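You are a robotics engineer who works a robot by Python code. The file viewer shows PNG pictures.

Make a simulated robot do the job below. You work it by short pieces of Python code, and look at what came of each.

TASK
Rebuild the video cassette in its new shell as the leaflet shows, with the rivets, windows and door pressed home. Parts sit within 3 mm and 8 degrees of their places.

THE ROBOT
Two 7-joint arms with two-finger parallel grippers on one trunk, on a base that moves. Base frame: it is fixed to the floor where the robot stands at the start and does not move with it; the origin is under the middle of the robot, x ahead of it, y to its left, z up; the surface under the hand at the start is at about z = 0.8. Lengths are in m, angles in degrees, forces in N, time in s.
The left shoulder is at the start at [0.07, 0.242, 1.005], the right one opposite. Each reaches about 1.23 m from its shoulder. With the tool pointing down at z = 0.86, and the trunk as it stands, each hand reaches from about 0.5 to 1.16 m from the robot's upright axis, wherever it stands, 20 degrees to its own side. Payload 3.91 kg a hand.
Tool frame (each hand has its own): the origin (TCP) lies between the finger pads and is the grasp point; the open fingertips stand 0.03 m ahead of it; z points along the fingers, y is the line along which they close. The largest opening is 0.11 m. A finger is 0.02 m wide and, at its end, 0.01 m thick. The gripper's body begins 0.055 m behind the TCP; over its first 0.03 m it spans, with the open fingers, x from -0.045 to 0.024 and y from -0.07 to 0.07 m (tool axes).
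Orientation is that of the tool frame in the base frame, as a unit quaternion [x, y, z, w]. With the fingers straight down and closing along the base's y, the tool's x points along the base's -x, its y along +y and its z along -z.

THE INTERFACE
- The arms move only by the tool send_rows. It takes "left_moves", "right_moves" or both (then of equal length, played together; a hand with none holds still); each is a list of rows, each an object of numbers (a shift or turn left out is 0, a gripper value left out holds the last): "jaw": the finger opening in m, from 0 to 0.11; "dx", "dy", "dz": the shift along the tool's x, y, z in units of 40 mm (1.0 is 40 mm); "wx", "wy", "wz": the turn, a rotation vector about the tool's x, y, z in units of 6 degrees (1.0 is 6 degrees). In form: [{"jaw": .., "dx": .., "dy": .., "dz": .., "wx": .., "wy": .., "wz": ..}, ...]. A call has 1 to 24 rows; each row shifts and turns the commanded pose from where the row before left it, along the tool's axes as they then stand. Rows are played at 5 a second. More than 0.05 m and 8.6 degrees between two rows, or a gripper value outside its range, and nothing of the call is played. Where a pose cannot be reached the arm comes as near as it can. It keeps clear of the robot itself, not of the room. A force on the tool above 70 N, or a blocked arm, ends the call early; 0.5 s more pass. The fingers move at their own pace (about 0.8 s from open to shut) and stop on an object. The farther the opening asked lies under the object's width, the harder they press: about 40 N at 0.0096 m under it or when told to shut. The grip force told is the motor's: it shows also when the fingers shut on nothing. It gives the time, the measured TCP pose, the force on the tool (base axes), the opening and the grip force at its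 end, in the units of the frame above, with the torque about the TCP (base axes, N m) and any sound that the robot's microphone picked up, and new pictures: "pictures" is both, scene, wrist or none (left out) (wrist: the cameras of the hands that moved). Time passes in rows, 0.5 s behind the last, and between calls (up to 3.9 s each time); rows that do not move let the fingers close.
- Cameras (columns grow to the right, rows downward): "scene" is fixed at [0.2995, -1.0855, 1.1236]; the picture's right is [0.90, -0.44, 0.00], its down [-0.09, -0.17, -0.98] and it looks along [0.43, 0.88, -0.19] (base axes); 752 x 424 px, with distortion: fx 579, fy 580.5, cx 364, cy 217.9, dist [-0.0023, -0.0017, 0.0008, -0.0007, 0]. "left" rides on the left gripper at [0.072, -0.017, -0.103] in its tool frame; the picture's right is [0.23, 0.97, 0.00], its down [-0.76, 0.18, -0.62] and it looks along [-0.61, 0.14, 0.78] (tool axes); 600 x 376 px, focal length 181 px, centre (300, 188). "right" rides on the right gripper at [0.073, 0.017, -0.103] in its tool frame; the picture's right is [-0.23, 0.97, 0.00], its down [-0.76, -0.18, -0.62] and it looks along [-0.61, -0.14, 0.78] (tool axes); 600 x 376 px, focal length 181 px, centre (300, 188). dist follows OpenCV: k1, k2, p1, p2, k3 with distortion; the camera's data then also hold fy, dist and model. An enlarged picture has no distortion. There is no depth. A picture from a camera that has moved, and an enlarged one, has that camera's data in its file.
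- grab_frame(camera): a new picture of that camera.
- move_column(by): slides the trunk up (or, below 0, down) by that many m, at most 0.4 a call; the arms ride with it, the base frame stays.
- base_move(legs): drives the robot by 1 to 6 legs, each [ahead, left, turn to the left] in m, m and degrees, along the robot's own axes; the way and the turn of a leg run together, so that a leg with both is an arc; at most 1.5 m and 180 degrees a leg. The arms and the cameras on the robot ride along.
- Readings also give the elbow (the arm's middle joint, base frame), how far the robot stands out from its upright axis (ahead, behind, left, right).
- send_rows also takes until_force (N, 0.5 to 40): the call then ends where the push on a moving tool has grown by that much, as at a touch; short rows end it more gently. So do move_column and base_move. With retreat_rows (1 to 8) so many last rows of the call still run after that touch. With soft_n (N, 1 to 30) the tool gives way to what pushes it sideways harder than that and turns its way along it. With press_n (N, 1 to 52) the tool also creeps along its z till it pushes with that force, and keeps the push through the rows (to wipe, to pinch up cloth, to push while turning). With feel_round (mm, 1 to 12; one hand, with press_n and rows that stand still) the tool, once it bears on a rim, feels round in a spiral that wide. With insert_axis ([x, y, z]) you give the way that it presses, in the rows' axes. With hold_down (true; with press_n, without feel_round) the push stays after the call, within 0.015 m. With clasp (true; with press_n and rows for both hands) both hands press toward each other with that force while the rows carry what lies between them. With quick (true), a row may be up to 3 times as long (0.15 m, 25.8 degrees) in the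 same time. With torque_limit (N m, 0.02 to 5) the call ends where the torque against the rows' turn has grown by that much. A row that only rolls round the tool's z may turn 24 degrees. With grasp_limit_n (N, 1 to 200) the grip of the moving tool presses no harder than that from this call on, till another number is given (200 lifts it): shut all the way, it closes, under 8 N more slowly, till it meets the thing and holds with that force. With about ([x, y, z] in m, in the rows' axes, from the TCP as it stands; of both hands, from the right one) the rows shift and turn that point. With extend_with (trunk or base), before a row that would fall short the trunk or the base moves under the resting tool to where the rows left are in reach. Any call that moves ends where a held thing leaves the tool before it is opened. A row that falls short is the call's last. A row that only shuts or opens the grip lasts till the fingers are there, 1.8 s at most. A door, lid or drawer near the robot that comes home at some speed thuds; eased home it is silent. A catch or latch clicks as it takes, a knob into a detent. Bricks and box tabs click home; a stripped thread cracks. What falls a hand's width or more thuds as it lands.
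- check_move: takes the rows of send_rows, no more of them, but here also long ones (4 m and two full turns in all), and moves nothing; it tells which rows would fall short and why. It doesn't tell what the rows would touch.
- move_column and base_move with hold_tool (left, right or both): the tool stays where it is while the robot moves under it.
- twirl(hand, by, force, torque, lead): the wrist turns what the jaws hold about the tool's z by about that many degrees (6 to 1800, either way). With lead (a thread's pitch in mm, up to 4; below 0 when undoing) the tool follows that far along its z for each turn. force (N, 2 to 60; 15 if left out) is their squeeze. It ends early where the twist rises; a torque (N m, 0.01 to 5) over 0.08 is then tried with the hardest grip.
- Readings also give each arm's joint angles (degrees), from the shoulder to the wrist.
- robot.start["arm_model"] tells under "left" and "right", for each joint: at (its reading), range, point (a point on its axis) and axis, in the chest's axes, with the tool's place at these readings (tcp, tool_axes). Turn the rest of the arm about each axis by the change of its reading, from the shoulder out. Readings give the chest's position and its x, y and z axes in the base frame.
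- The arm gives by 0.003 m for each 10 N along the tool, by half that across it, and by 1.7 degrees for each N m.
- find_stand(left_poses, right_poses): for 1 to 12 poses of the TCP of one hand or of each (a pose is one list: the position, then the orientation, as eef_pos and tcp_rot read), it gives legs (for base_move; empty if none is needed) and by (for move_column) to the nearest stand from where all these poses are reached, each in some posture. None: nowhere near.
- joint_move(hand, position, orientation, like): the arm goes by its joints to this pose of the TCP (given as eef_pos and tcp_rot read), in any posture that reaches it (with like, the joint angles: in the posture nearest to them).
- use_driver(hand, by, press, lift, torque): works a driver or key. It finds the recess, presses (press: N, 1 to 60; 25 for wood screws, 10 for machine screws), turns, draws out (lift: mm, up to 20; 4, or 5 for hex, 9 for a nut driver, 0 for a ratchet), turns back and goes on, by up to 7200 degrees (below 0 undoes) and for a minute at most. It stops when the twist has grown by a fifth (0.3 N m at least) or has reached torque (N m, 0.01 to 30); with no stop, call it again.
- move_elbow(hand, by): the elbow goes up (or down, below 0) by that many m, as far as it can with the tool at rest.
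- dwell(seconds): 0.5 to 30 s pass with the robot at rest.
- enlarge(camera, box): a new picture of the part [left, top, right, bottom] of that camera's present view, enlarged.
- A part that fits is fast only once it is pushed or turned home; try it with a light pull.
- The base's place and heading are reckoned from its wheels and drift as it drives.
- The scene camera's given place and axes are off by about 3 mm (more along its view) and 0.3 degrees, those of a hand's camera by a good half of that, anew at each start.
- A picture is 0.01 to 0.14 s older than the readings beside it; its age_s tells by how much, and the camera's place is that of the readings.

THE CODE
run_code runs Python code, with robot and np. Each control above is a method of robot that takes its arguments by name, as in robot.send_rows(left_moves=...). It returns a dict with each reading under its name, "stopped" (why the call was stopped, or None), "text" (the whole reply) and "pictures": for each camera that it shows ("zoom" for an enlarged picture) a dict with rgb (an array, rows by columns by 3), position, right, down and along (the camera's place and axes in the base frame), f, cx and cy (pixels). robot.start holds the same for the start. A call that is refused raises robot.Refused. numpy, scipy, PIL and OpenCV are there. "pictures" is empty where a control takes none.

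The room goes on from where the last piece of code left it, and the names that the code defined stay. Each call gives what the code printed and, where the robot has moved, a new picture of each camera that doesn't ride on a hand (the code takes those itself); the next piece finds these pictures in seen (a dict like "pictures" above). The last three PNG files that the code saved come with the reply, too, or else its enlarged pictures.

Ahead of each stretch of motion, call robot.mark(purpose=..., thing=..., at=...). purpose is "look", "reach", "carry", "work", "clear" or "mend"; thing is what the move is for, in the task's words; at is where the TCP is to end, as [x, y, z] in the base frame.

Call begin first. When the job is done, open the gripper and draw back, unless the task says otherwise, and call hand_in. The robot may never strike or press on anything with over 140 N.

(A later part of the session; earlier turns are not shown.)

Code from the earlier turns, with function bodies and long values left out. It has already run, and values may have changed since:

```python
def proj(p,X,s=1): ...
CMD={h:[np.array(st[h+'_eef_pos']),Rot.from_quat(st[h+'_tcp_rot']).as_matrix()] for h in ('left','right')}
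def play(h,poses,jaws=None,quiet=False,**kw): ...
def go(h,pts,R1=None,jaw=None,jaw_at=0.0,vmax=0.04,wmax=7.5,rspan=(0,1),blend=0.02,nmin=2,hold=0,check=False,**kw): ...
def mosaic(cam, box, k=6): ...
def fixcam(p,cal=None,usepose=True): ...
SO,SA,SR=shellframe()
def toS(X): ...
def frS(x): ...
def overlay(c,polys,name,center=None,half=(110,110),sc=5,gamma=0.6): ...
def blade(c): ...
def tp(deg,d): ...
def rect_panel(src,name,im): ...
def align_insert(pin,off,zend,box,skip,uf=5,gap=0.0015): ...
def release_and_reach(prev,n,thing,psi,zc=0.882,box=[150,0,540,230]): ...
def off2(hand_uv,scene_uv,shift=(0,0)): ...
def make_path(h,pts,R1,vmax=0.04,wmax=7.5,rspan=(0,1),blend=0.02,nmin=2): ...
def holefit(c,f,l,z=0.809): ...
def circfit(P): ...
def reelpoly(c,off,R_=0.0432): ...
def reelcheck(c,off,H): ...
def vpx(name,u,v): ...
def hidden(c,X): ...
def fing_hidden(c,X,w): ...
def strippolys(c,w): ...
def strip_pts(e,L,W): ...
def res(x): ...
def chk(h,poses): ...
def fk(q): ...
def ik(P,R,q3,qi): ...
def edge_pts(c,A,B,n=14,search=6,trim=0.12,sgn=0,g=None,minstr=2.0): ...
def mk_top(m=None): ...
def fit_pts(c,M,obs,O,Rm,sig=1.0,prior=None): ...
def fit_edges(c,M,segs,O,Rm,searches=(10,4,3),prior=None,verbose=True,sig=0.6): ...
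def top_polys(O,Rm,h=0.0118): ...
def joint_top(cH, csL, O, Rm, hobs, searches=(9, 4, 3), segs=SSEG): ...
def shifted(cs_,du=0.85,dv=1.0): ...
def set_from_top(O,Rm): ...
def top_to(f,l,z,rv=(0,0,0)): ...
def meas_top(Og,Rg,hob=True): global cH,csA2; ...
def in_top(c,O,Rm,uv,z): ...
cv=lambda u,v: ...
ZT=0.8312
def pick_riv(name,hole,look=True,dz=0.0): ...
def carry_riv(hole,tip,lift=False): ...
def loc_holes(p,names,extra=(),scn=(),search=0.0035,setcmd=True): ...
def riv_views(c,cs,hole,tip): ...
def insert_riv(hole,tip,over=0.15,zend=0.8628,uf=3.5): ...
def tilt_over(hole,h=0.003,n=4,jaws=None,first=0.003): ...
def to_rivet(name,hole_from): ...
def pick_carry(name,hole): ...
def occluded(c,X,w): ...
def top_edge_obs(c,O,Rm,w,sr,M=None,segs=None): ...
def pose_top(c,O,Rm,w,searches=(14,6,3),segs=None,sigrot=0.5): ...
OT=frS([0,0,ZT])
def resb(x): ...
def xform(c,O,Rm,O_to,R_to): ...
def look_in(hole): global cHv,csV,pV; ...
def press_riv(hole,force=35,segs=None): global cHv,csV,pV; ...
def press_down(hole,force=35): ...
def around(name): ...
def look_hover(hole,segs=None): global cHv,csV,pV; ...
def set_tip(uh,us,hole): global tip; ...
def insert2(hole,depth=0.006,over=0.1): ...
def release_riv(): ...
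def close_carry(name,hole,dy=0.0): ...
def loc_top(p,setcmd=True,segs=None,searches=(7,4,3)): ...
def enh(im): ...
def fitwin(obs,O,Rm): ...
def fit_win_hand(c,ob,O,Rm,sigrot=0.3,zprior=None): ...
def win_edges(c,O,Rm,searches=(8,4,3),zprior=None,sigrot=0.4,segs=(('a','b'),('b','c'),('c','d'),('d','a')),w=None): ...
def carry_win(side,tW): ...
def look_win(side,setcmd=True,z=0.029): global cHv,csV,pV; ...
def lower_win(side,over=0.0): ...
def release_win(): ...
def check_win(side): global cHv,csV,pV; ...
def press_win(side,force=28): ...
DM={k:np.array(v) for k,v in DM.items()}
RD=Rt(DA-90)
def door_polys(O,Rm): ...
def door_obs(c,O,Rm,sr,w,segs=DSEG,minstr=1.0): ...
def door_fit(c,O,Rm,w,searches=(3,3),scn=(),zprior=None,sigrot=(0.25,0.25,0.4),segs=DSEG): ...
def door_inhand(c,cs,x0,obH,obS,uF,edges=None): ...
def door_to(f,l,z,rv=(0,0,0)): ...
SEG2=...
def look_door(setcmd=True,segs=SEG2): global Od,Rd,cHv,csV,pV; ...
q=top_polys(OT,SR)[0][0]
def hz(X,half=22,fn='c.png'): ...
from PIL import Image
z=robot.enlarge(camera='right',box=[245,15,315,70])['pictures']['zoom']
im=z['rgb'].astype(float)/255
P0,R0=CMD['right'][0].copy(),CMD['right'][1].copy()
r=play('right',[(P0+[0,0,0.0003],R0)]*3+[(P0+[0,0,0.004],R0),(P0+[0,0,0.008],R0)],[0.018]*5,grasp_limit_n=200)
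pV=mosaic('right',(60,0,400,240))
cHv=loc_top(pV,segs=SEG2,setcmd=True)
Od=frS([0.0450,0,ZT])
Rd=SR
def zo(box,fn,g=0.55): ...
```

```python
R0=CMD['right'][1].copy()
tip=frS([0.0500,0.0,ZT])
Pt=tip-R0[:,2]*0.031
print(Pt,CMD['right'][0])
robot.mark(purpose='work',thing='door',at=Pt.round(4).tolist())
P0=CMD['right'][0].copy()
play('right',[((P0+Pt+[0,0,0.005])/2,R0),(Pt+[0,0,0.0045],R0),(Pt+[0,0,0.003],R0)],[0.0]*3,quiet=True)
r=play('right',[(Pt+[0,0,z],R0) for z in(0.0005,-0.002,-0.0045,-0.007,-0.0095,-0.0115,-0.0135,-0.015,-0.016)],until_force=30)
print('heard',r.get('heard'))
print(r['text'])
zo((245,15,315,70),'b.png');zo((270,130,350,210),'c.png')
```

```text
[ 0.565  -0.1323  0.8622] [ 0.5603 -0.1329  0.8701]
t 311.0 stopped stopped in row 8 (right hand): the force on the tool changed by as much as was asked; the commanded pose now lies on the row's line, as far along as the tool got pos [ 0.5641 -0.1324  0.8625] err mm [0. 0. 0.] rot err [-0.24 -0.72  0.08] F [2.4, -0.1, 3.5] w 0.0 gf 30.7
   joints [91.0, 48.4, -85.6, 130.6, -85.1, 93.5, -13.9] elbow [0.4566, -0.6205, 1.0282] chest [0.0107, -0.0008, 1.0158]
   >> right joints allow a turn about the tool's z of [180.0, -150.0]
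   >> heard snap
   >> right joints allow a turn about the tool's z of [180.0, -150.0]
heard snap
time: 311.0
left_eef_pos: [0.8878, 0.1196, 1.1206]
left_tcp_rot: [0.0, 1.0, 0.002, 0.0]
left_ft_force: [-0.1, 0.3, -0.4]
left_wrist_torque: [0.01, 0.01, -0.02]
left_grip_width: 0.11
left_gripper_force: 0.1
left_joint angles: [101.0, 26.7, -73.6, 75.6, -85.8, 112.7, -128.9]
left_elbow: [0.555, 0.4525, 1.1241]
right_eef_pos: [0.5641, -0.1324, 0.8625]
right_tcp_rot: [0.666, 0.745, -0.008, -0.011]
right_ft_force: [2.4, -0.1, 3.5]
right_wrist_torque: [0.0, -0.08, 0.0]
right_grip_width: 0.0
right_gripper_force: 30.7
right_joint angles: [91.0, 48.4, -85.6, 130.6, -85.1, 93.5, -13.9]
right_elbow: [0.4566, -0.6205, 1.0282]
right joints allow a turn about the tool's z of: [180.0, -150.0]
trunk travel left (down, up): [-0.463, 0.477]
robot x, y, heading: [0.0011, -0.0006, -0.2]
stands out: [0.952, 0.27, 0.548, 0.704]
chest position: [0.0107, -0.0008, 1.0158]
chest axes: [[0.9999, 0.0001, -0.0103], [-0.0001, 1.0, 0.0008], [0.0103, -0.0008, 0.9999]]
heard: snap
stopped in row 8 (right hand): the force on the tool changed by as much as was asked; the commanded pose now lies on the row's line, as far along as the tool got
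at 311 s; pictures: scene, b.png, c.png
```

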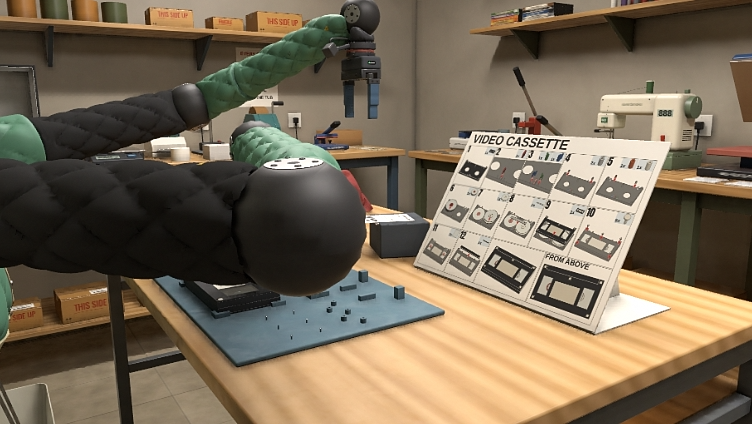

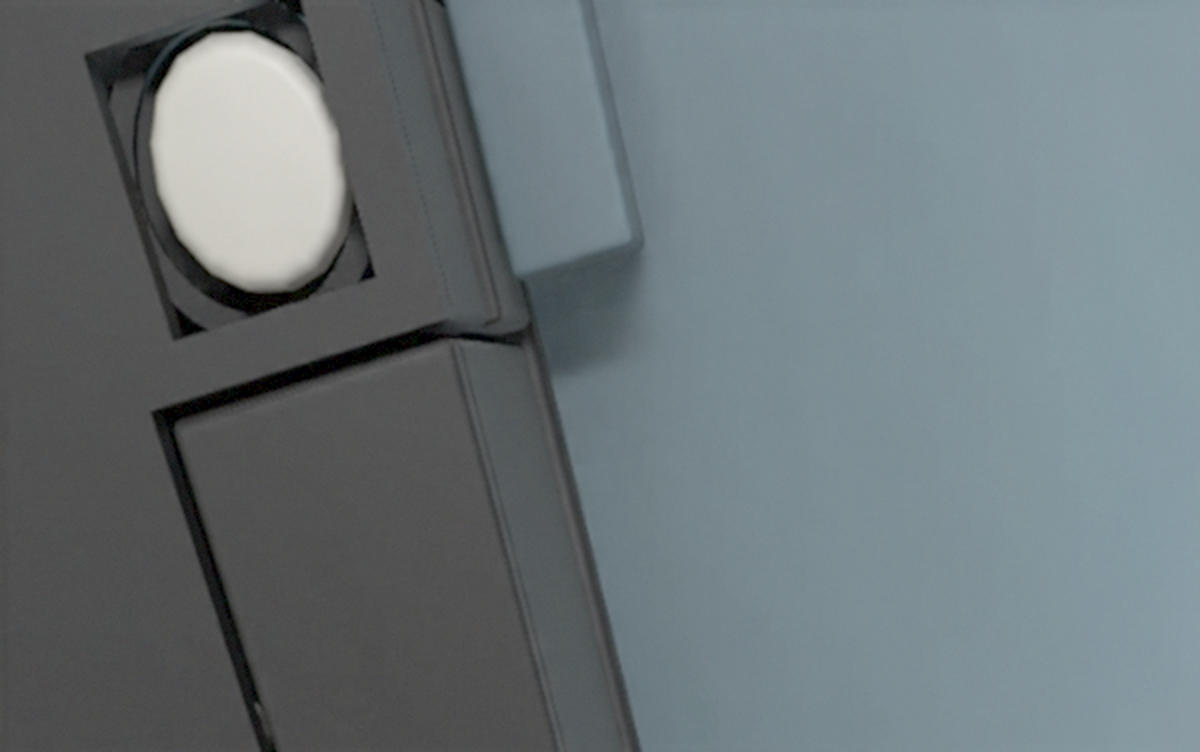

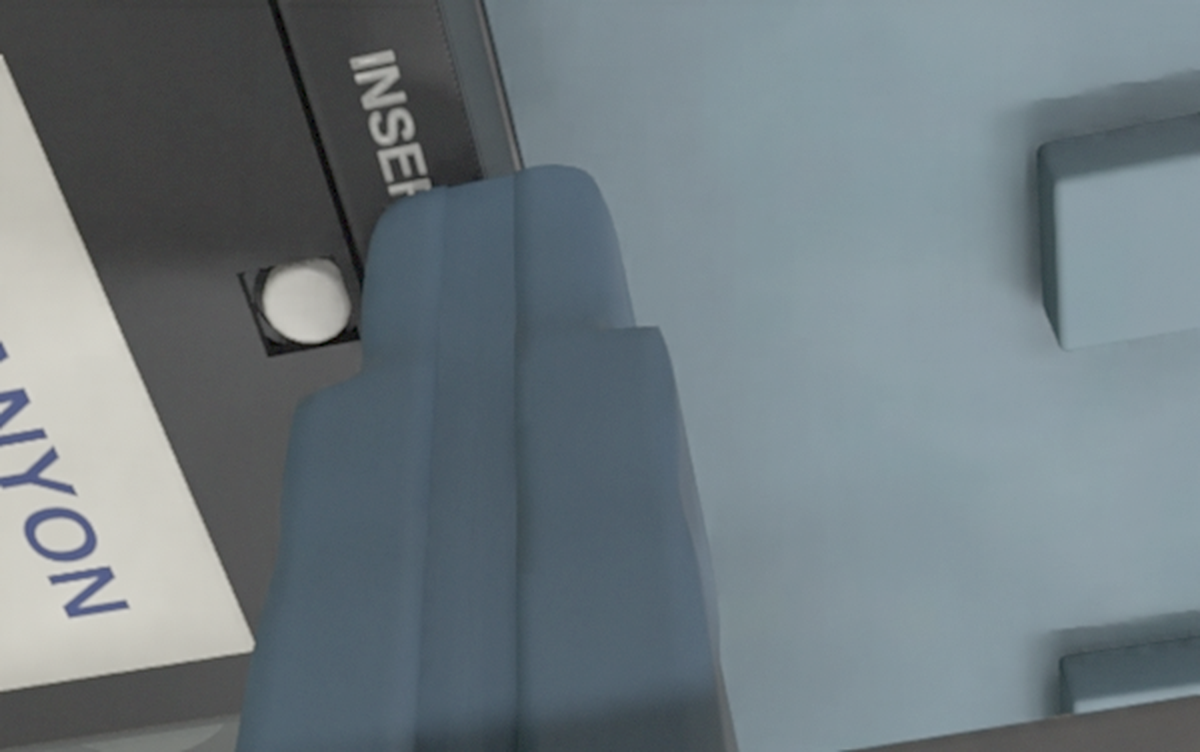

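```python
P0,R0=CMD['right'][0].copy(),CMD['right'][1].copy()
Pe=np.array([0.545,-0.19,1.03])
robot.mark(purpose='clear',thing='video cassette',at=Pe.tolist())
r=go('right',[P0+[0,0,0.03],Pe],RD,jaw=0.11,jaw_at=0.12,vmax=0.03)
p=robot.grab_frame(camera='right')['pictures']['right']
c=proj(fixcam(p) if False else p,frS([0,0,ZT]));print(c)
u,v=int(c[0]),int(c[1])
zo((u-80,v-62,u+80,v+62),'a.png',0.65)
s=robot.enlarge(camera='scene',box=[160,235,440,380])['pictures']['zoom']
Image.fromarray(((s['rgb']/255.)**0.7*255).astype(np.uint8)).resize((s['rgb'].shape[1]*2,s['rgb'].shape[0]*2),Image.LANCZOS).save('b.png')
s=robot.enlarge(camera='scene',box=[470,235,625,325])['pictures']['zoom']
Image.fromarray(s['rgb']).resize((s['rgb'].shape[1]*2,s['rgb'].shape[0]*2),Image.LANCZOS).save('c.png')
```

```text
t 313.4 stopped None pos [ 0.5442 -0.1915  1.029 ] err mm [-0.8 -1.5 -1. ] rot err [-0.25  0.07 -0.28] F [0.1, 0.0, -0.5] w 0.1096 gf 0.0
   joints [102.2, 53.8, -76.2, 129.9, -69.5, 103.2, -16.8] elbow [0.4104, -0.6569, 1.0996] chest [0.0103, -0.0013, 1.0162]
   >> right joints allow a turn about the tool's z of [190.0, -150.0]
   >> right joints allow a turn about the tool's z of [190.0, -150.0]
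[273.5698  65.3153]
at 313 s; pictures: scene, a.png, b.png, c.png
```

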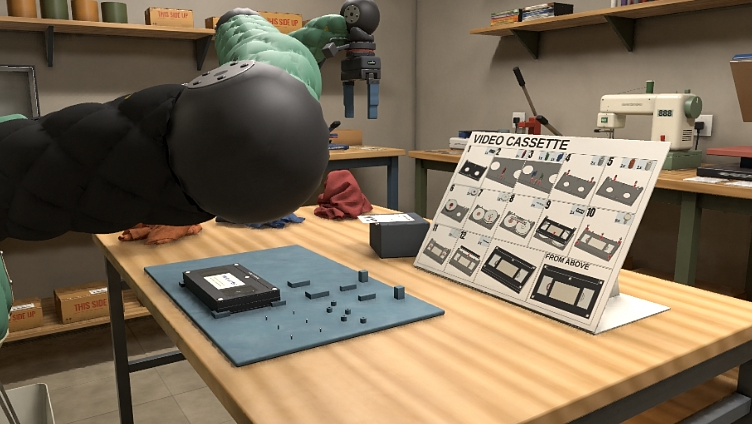

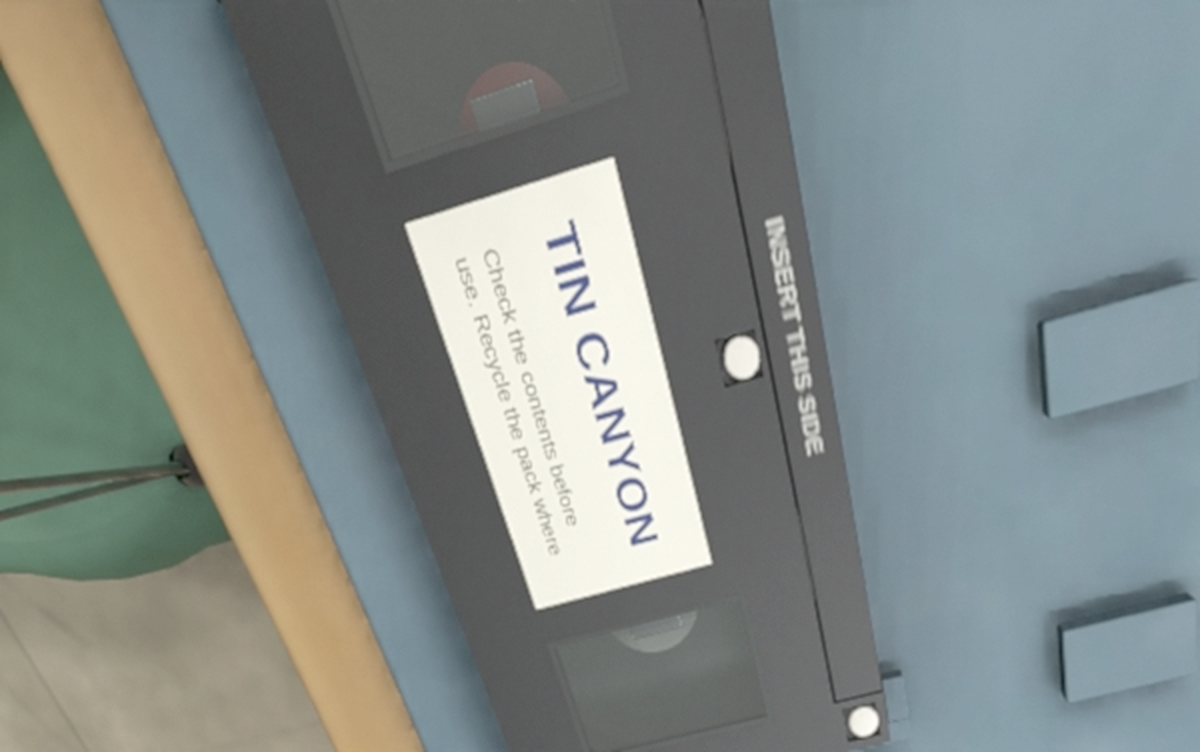

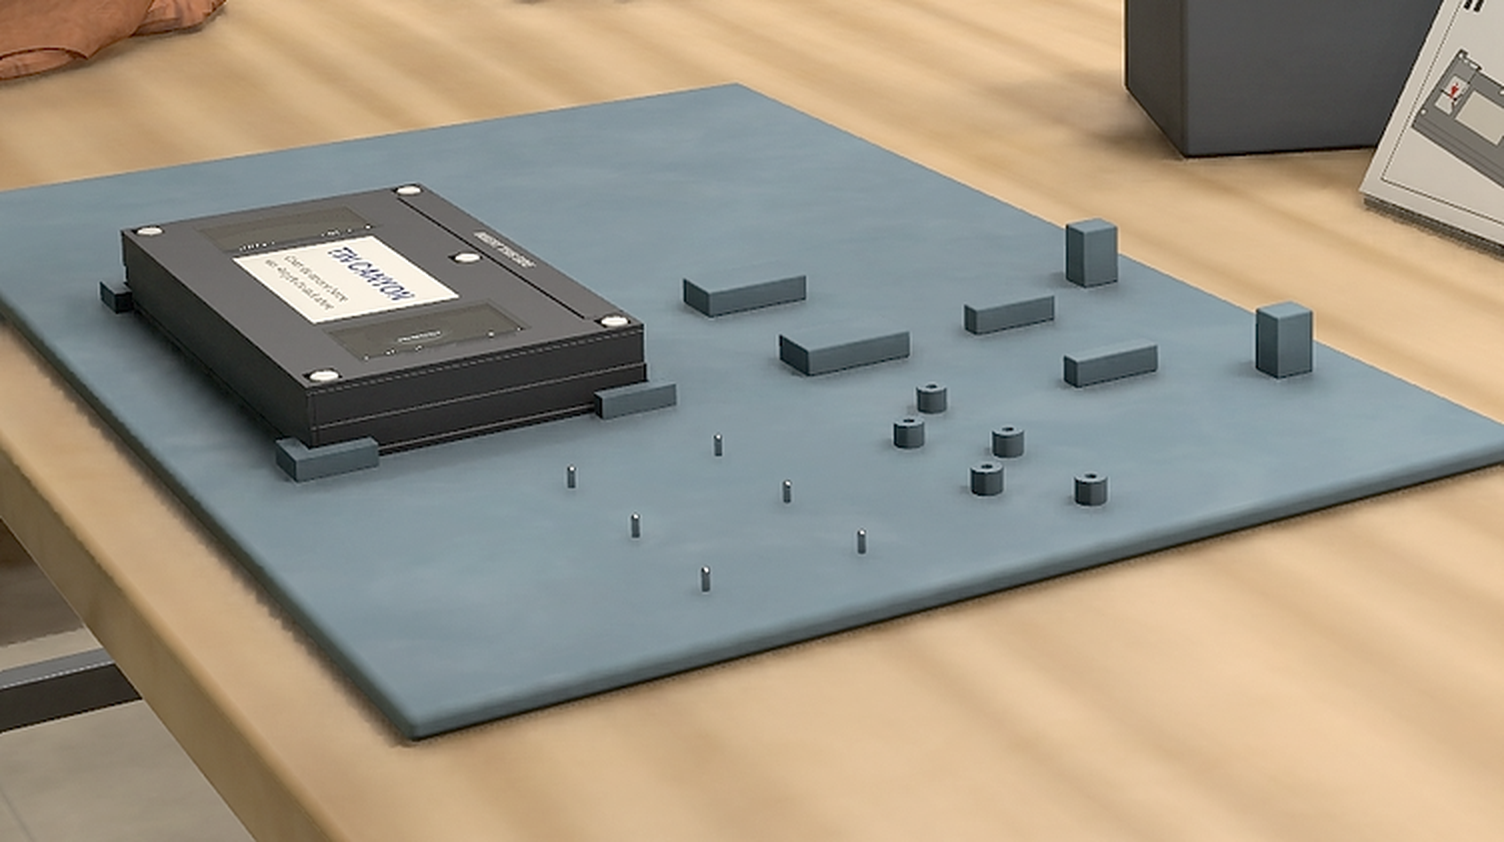

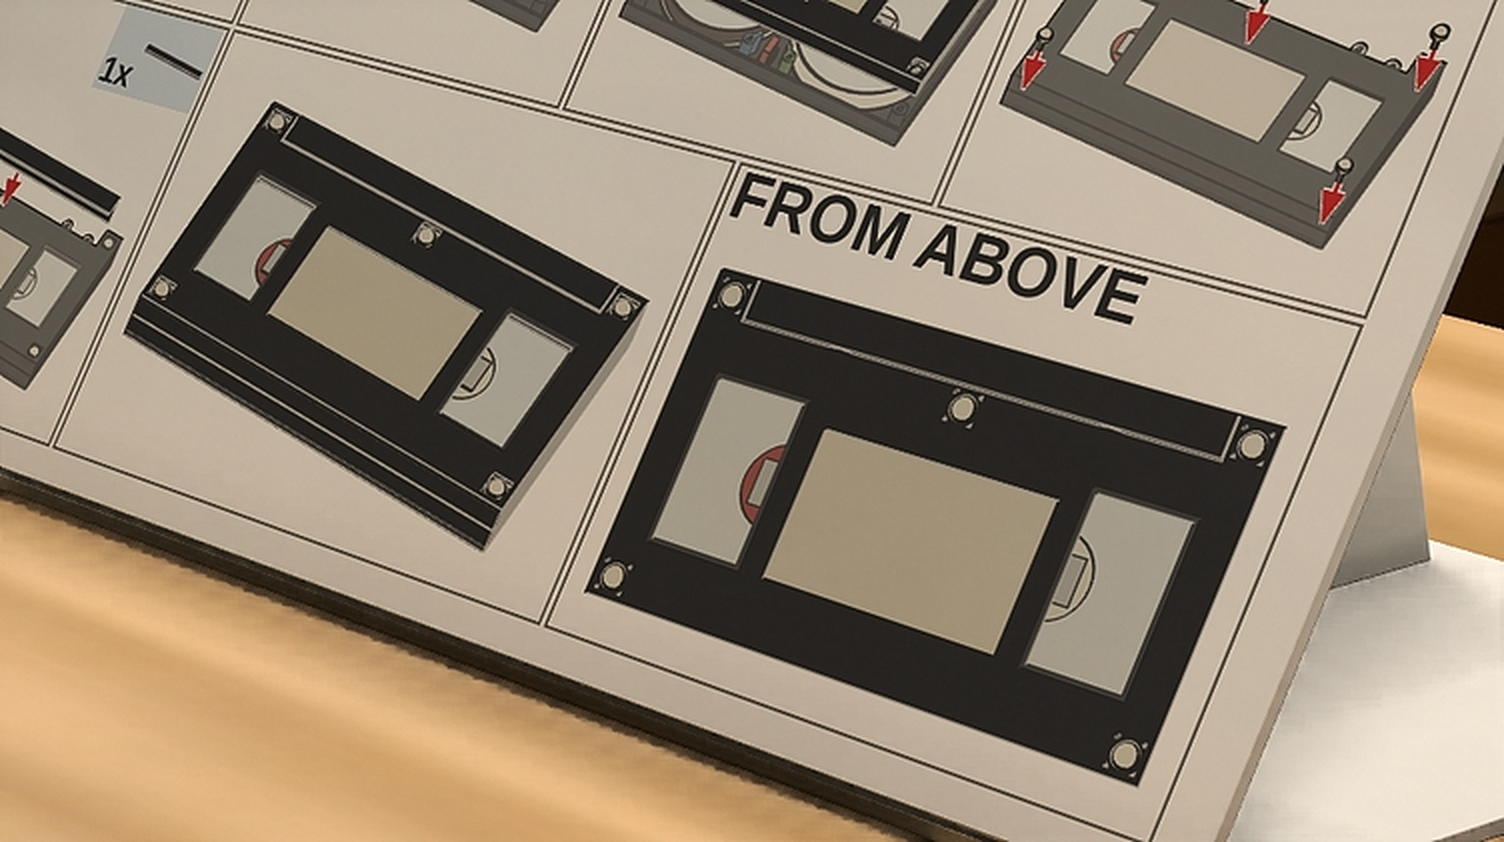

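```python
s=robot.enlarge(camera='scene',box=[175,255,295,323])['pictures']['zoom']
Image.fromarray(((s['rgb']/255.)**0.55*255).astype(np.uint8)).resize((s['rgb'].shape[1]*2,s['rgb'].shape[0]*2),Image.LANCZOS).save('a.png')
a=robot.start['pictures']['scene']['rgb'];b=robot.grab_frame(camera='scene')['pictures']['scene']['rgb']
Image.fromarray(np.vstack([a[120:],b[120:]])).resize((1504,1216),Image.LANCZOS).save('b.png')
zo((215,0,345,130),'c.png',0.65)
```

```text
at 313 s; pictures: a.png, b.png, c.png
```

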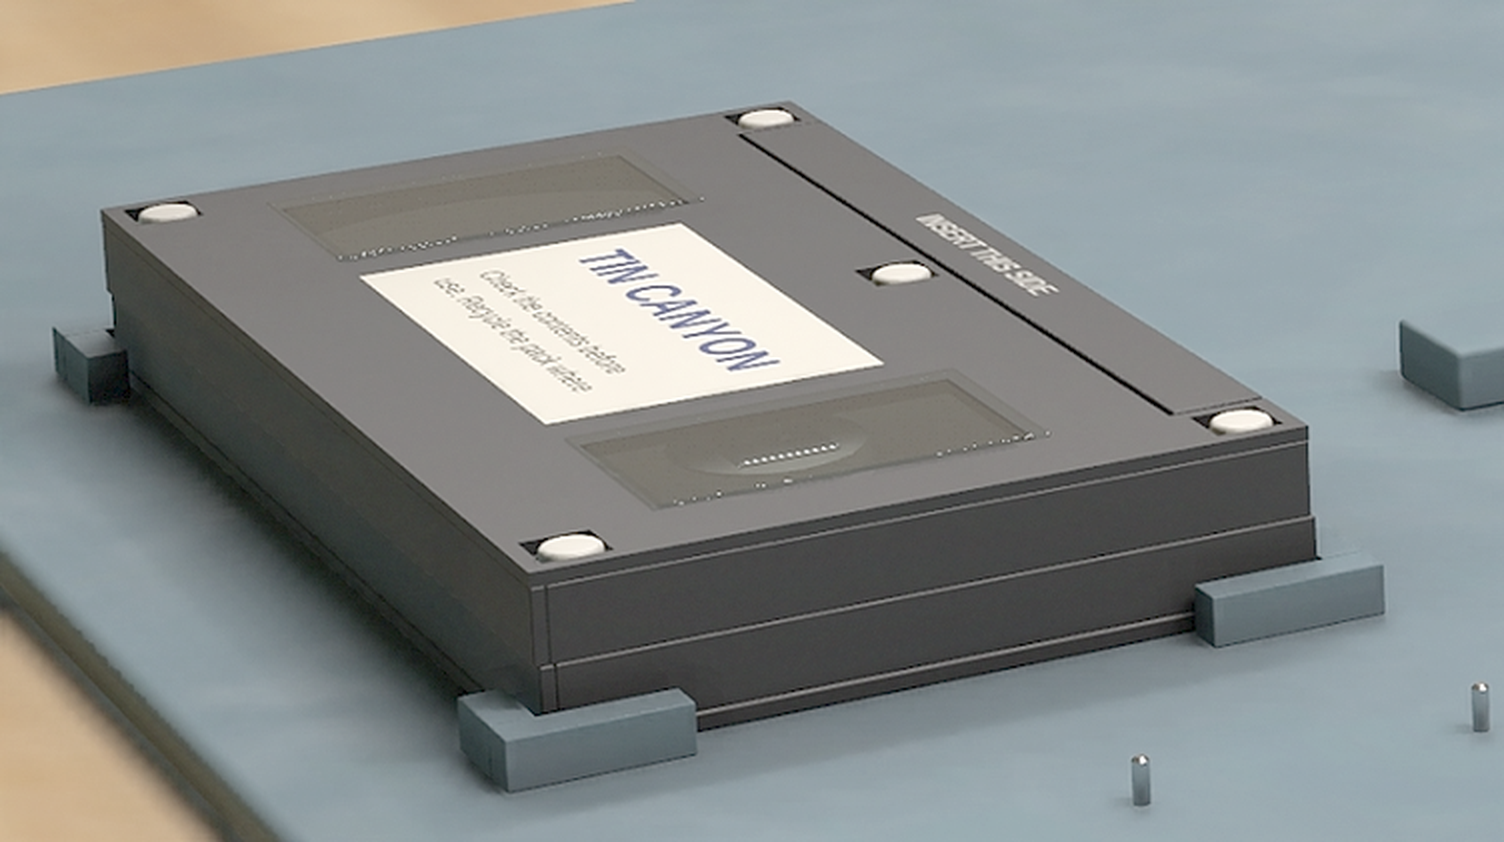

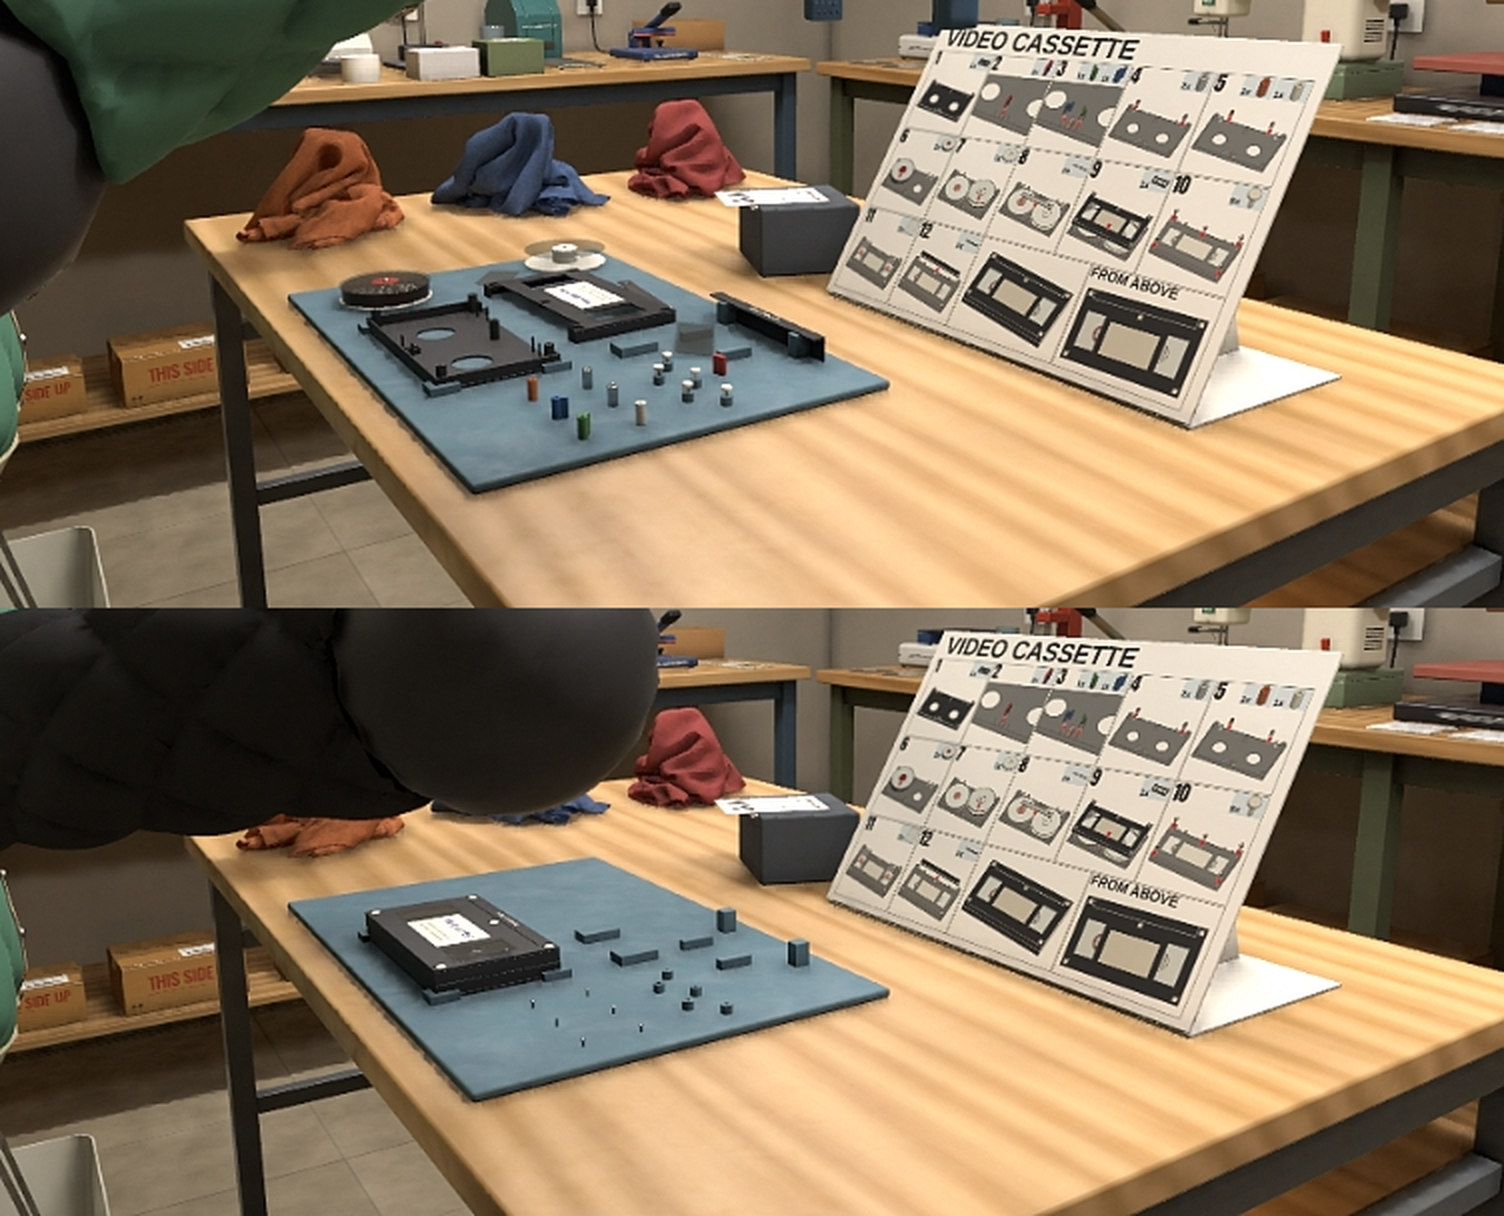

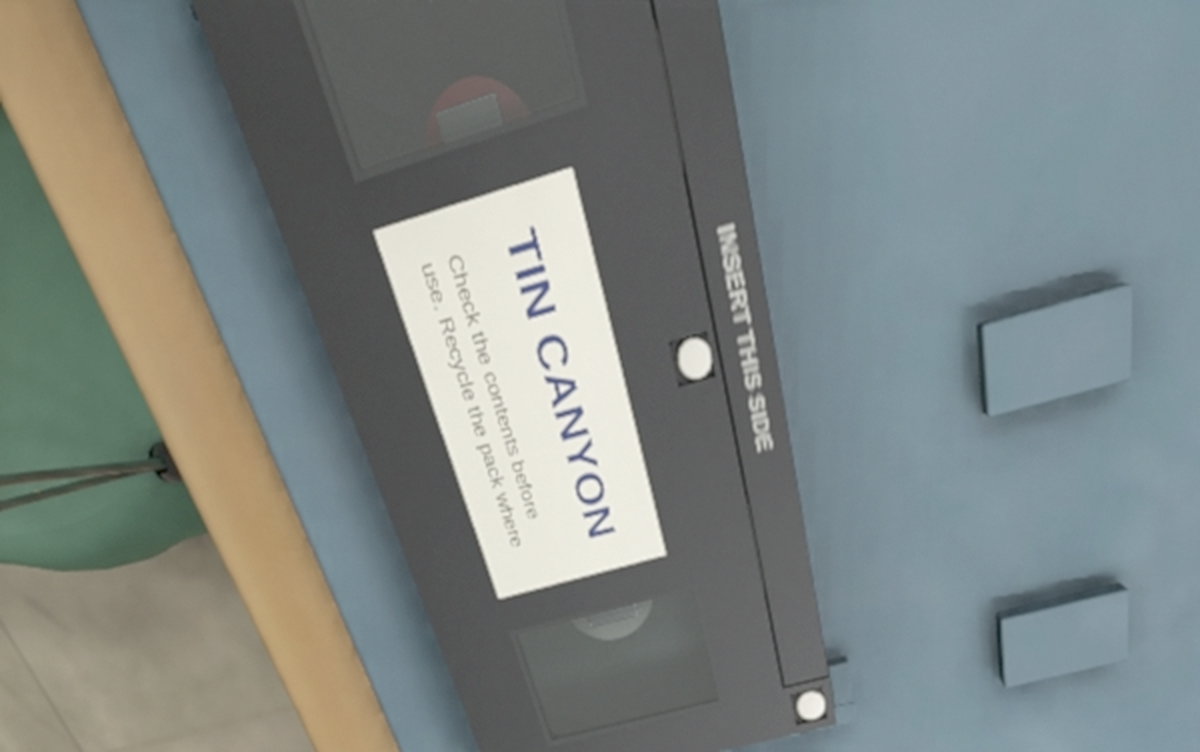

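Request:
hand_in()

```text
Handed in.
```

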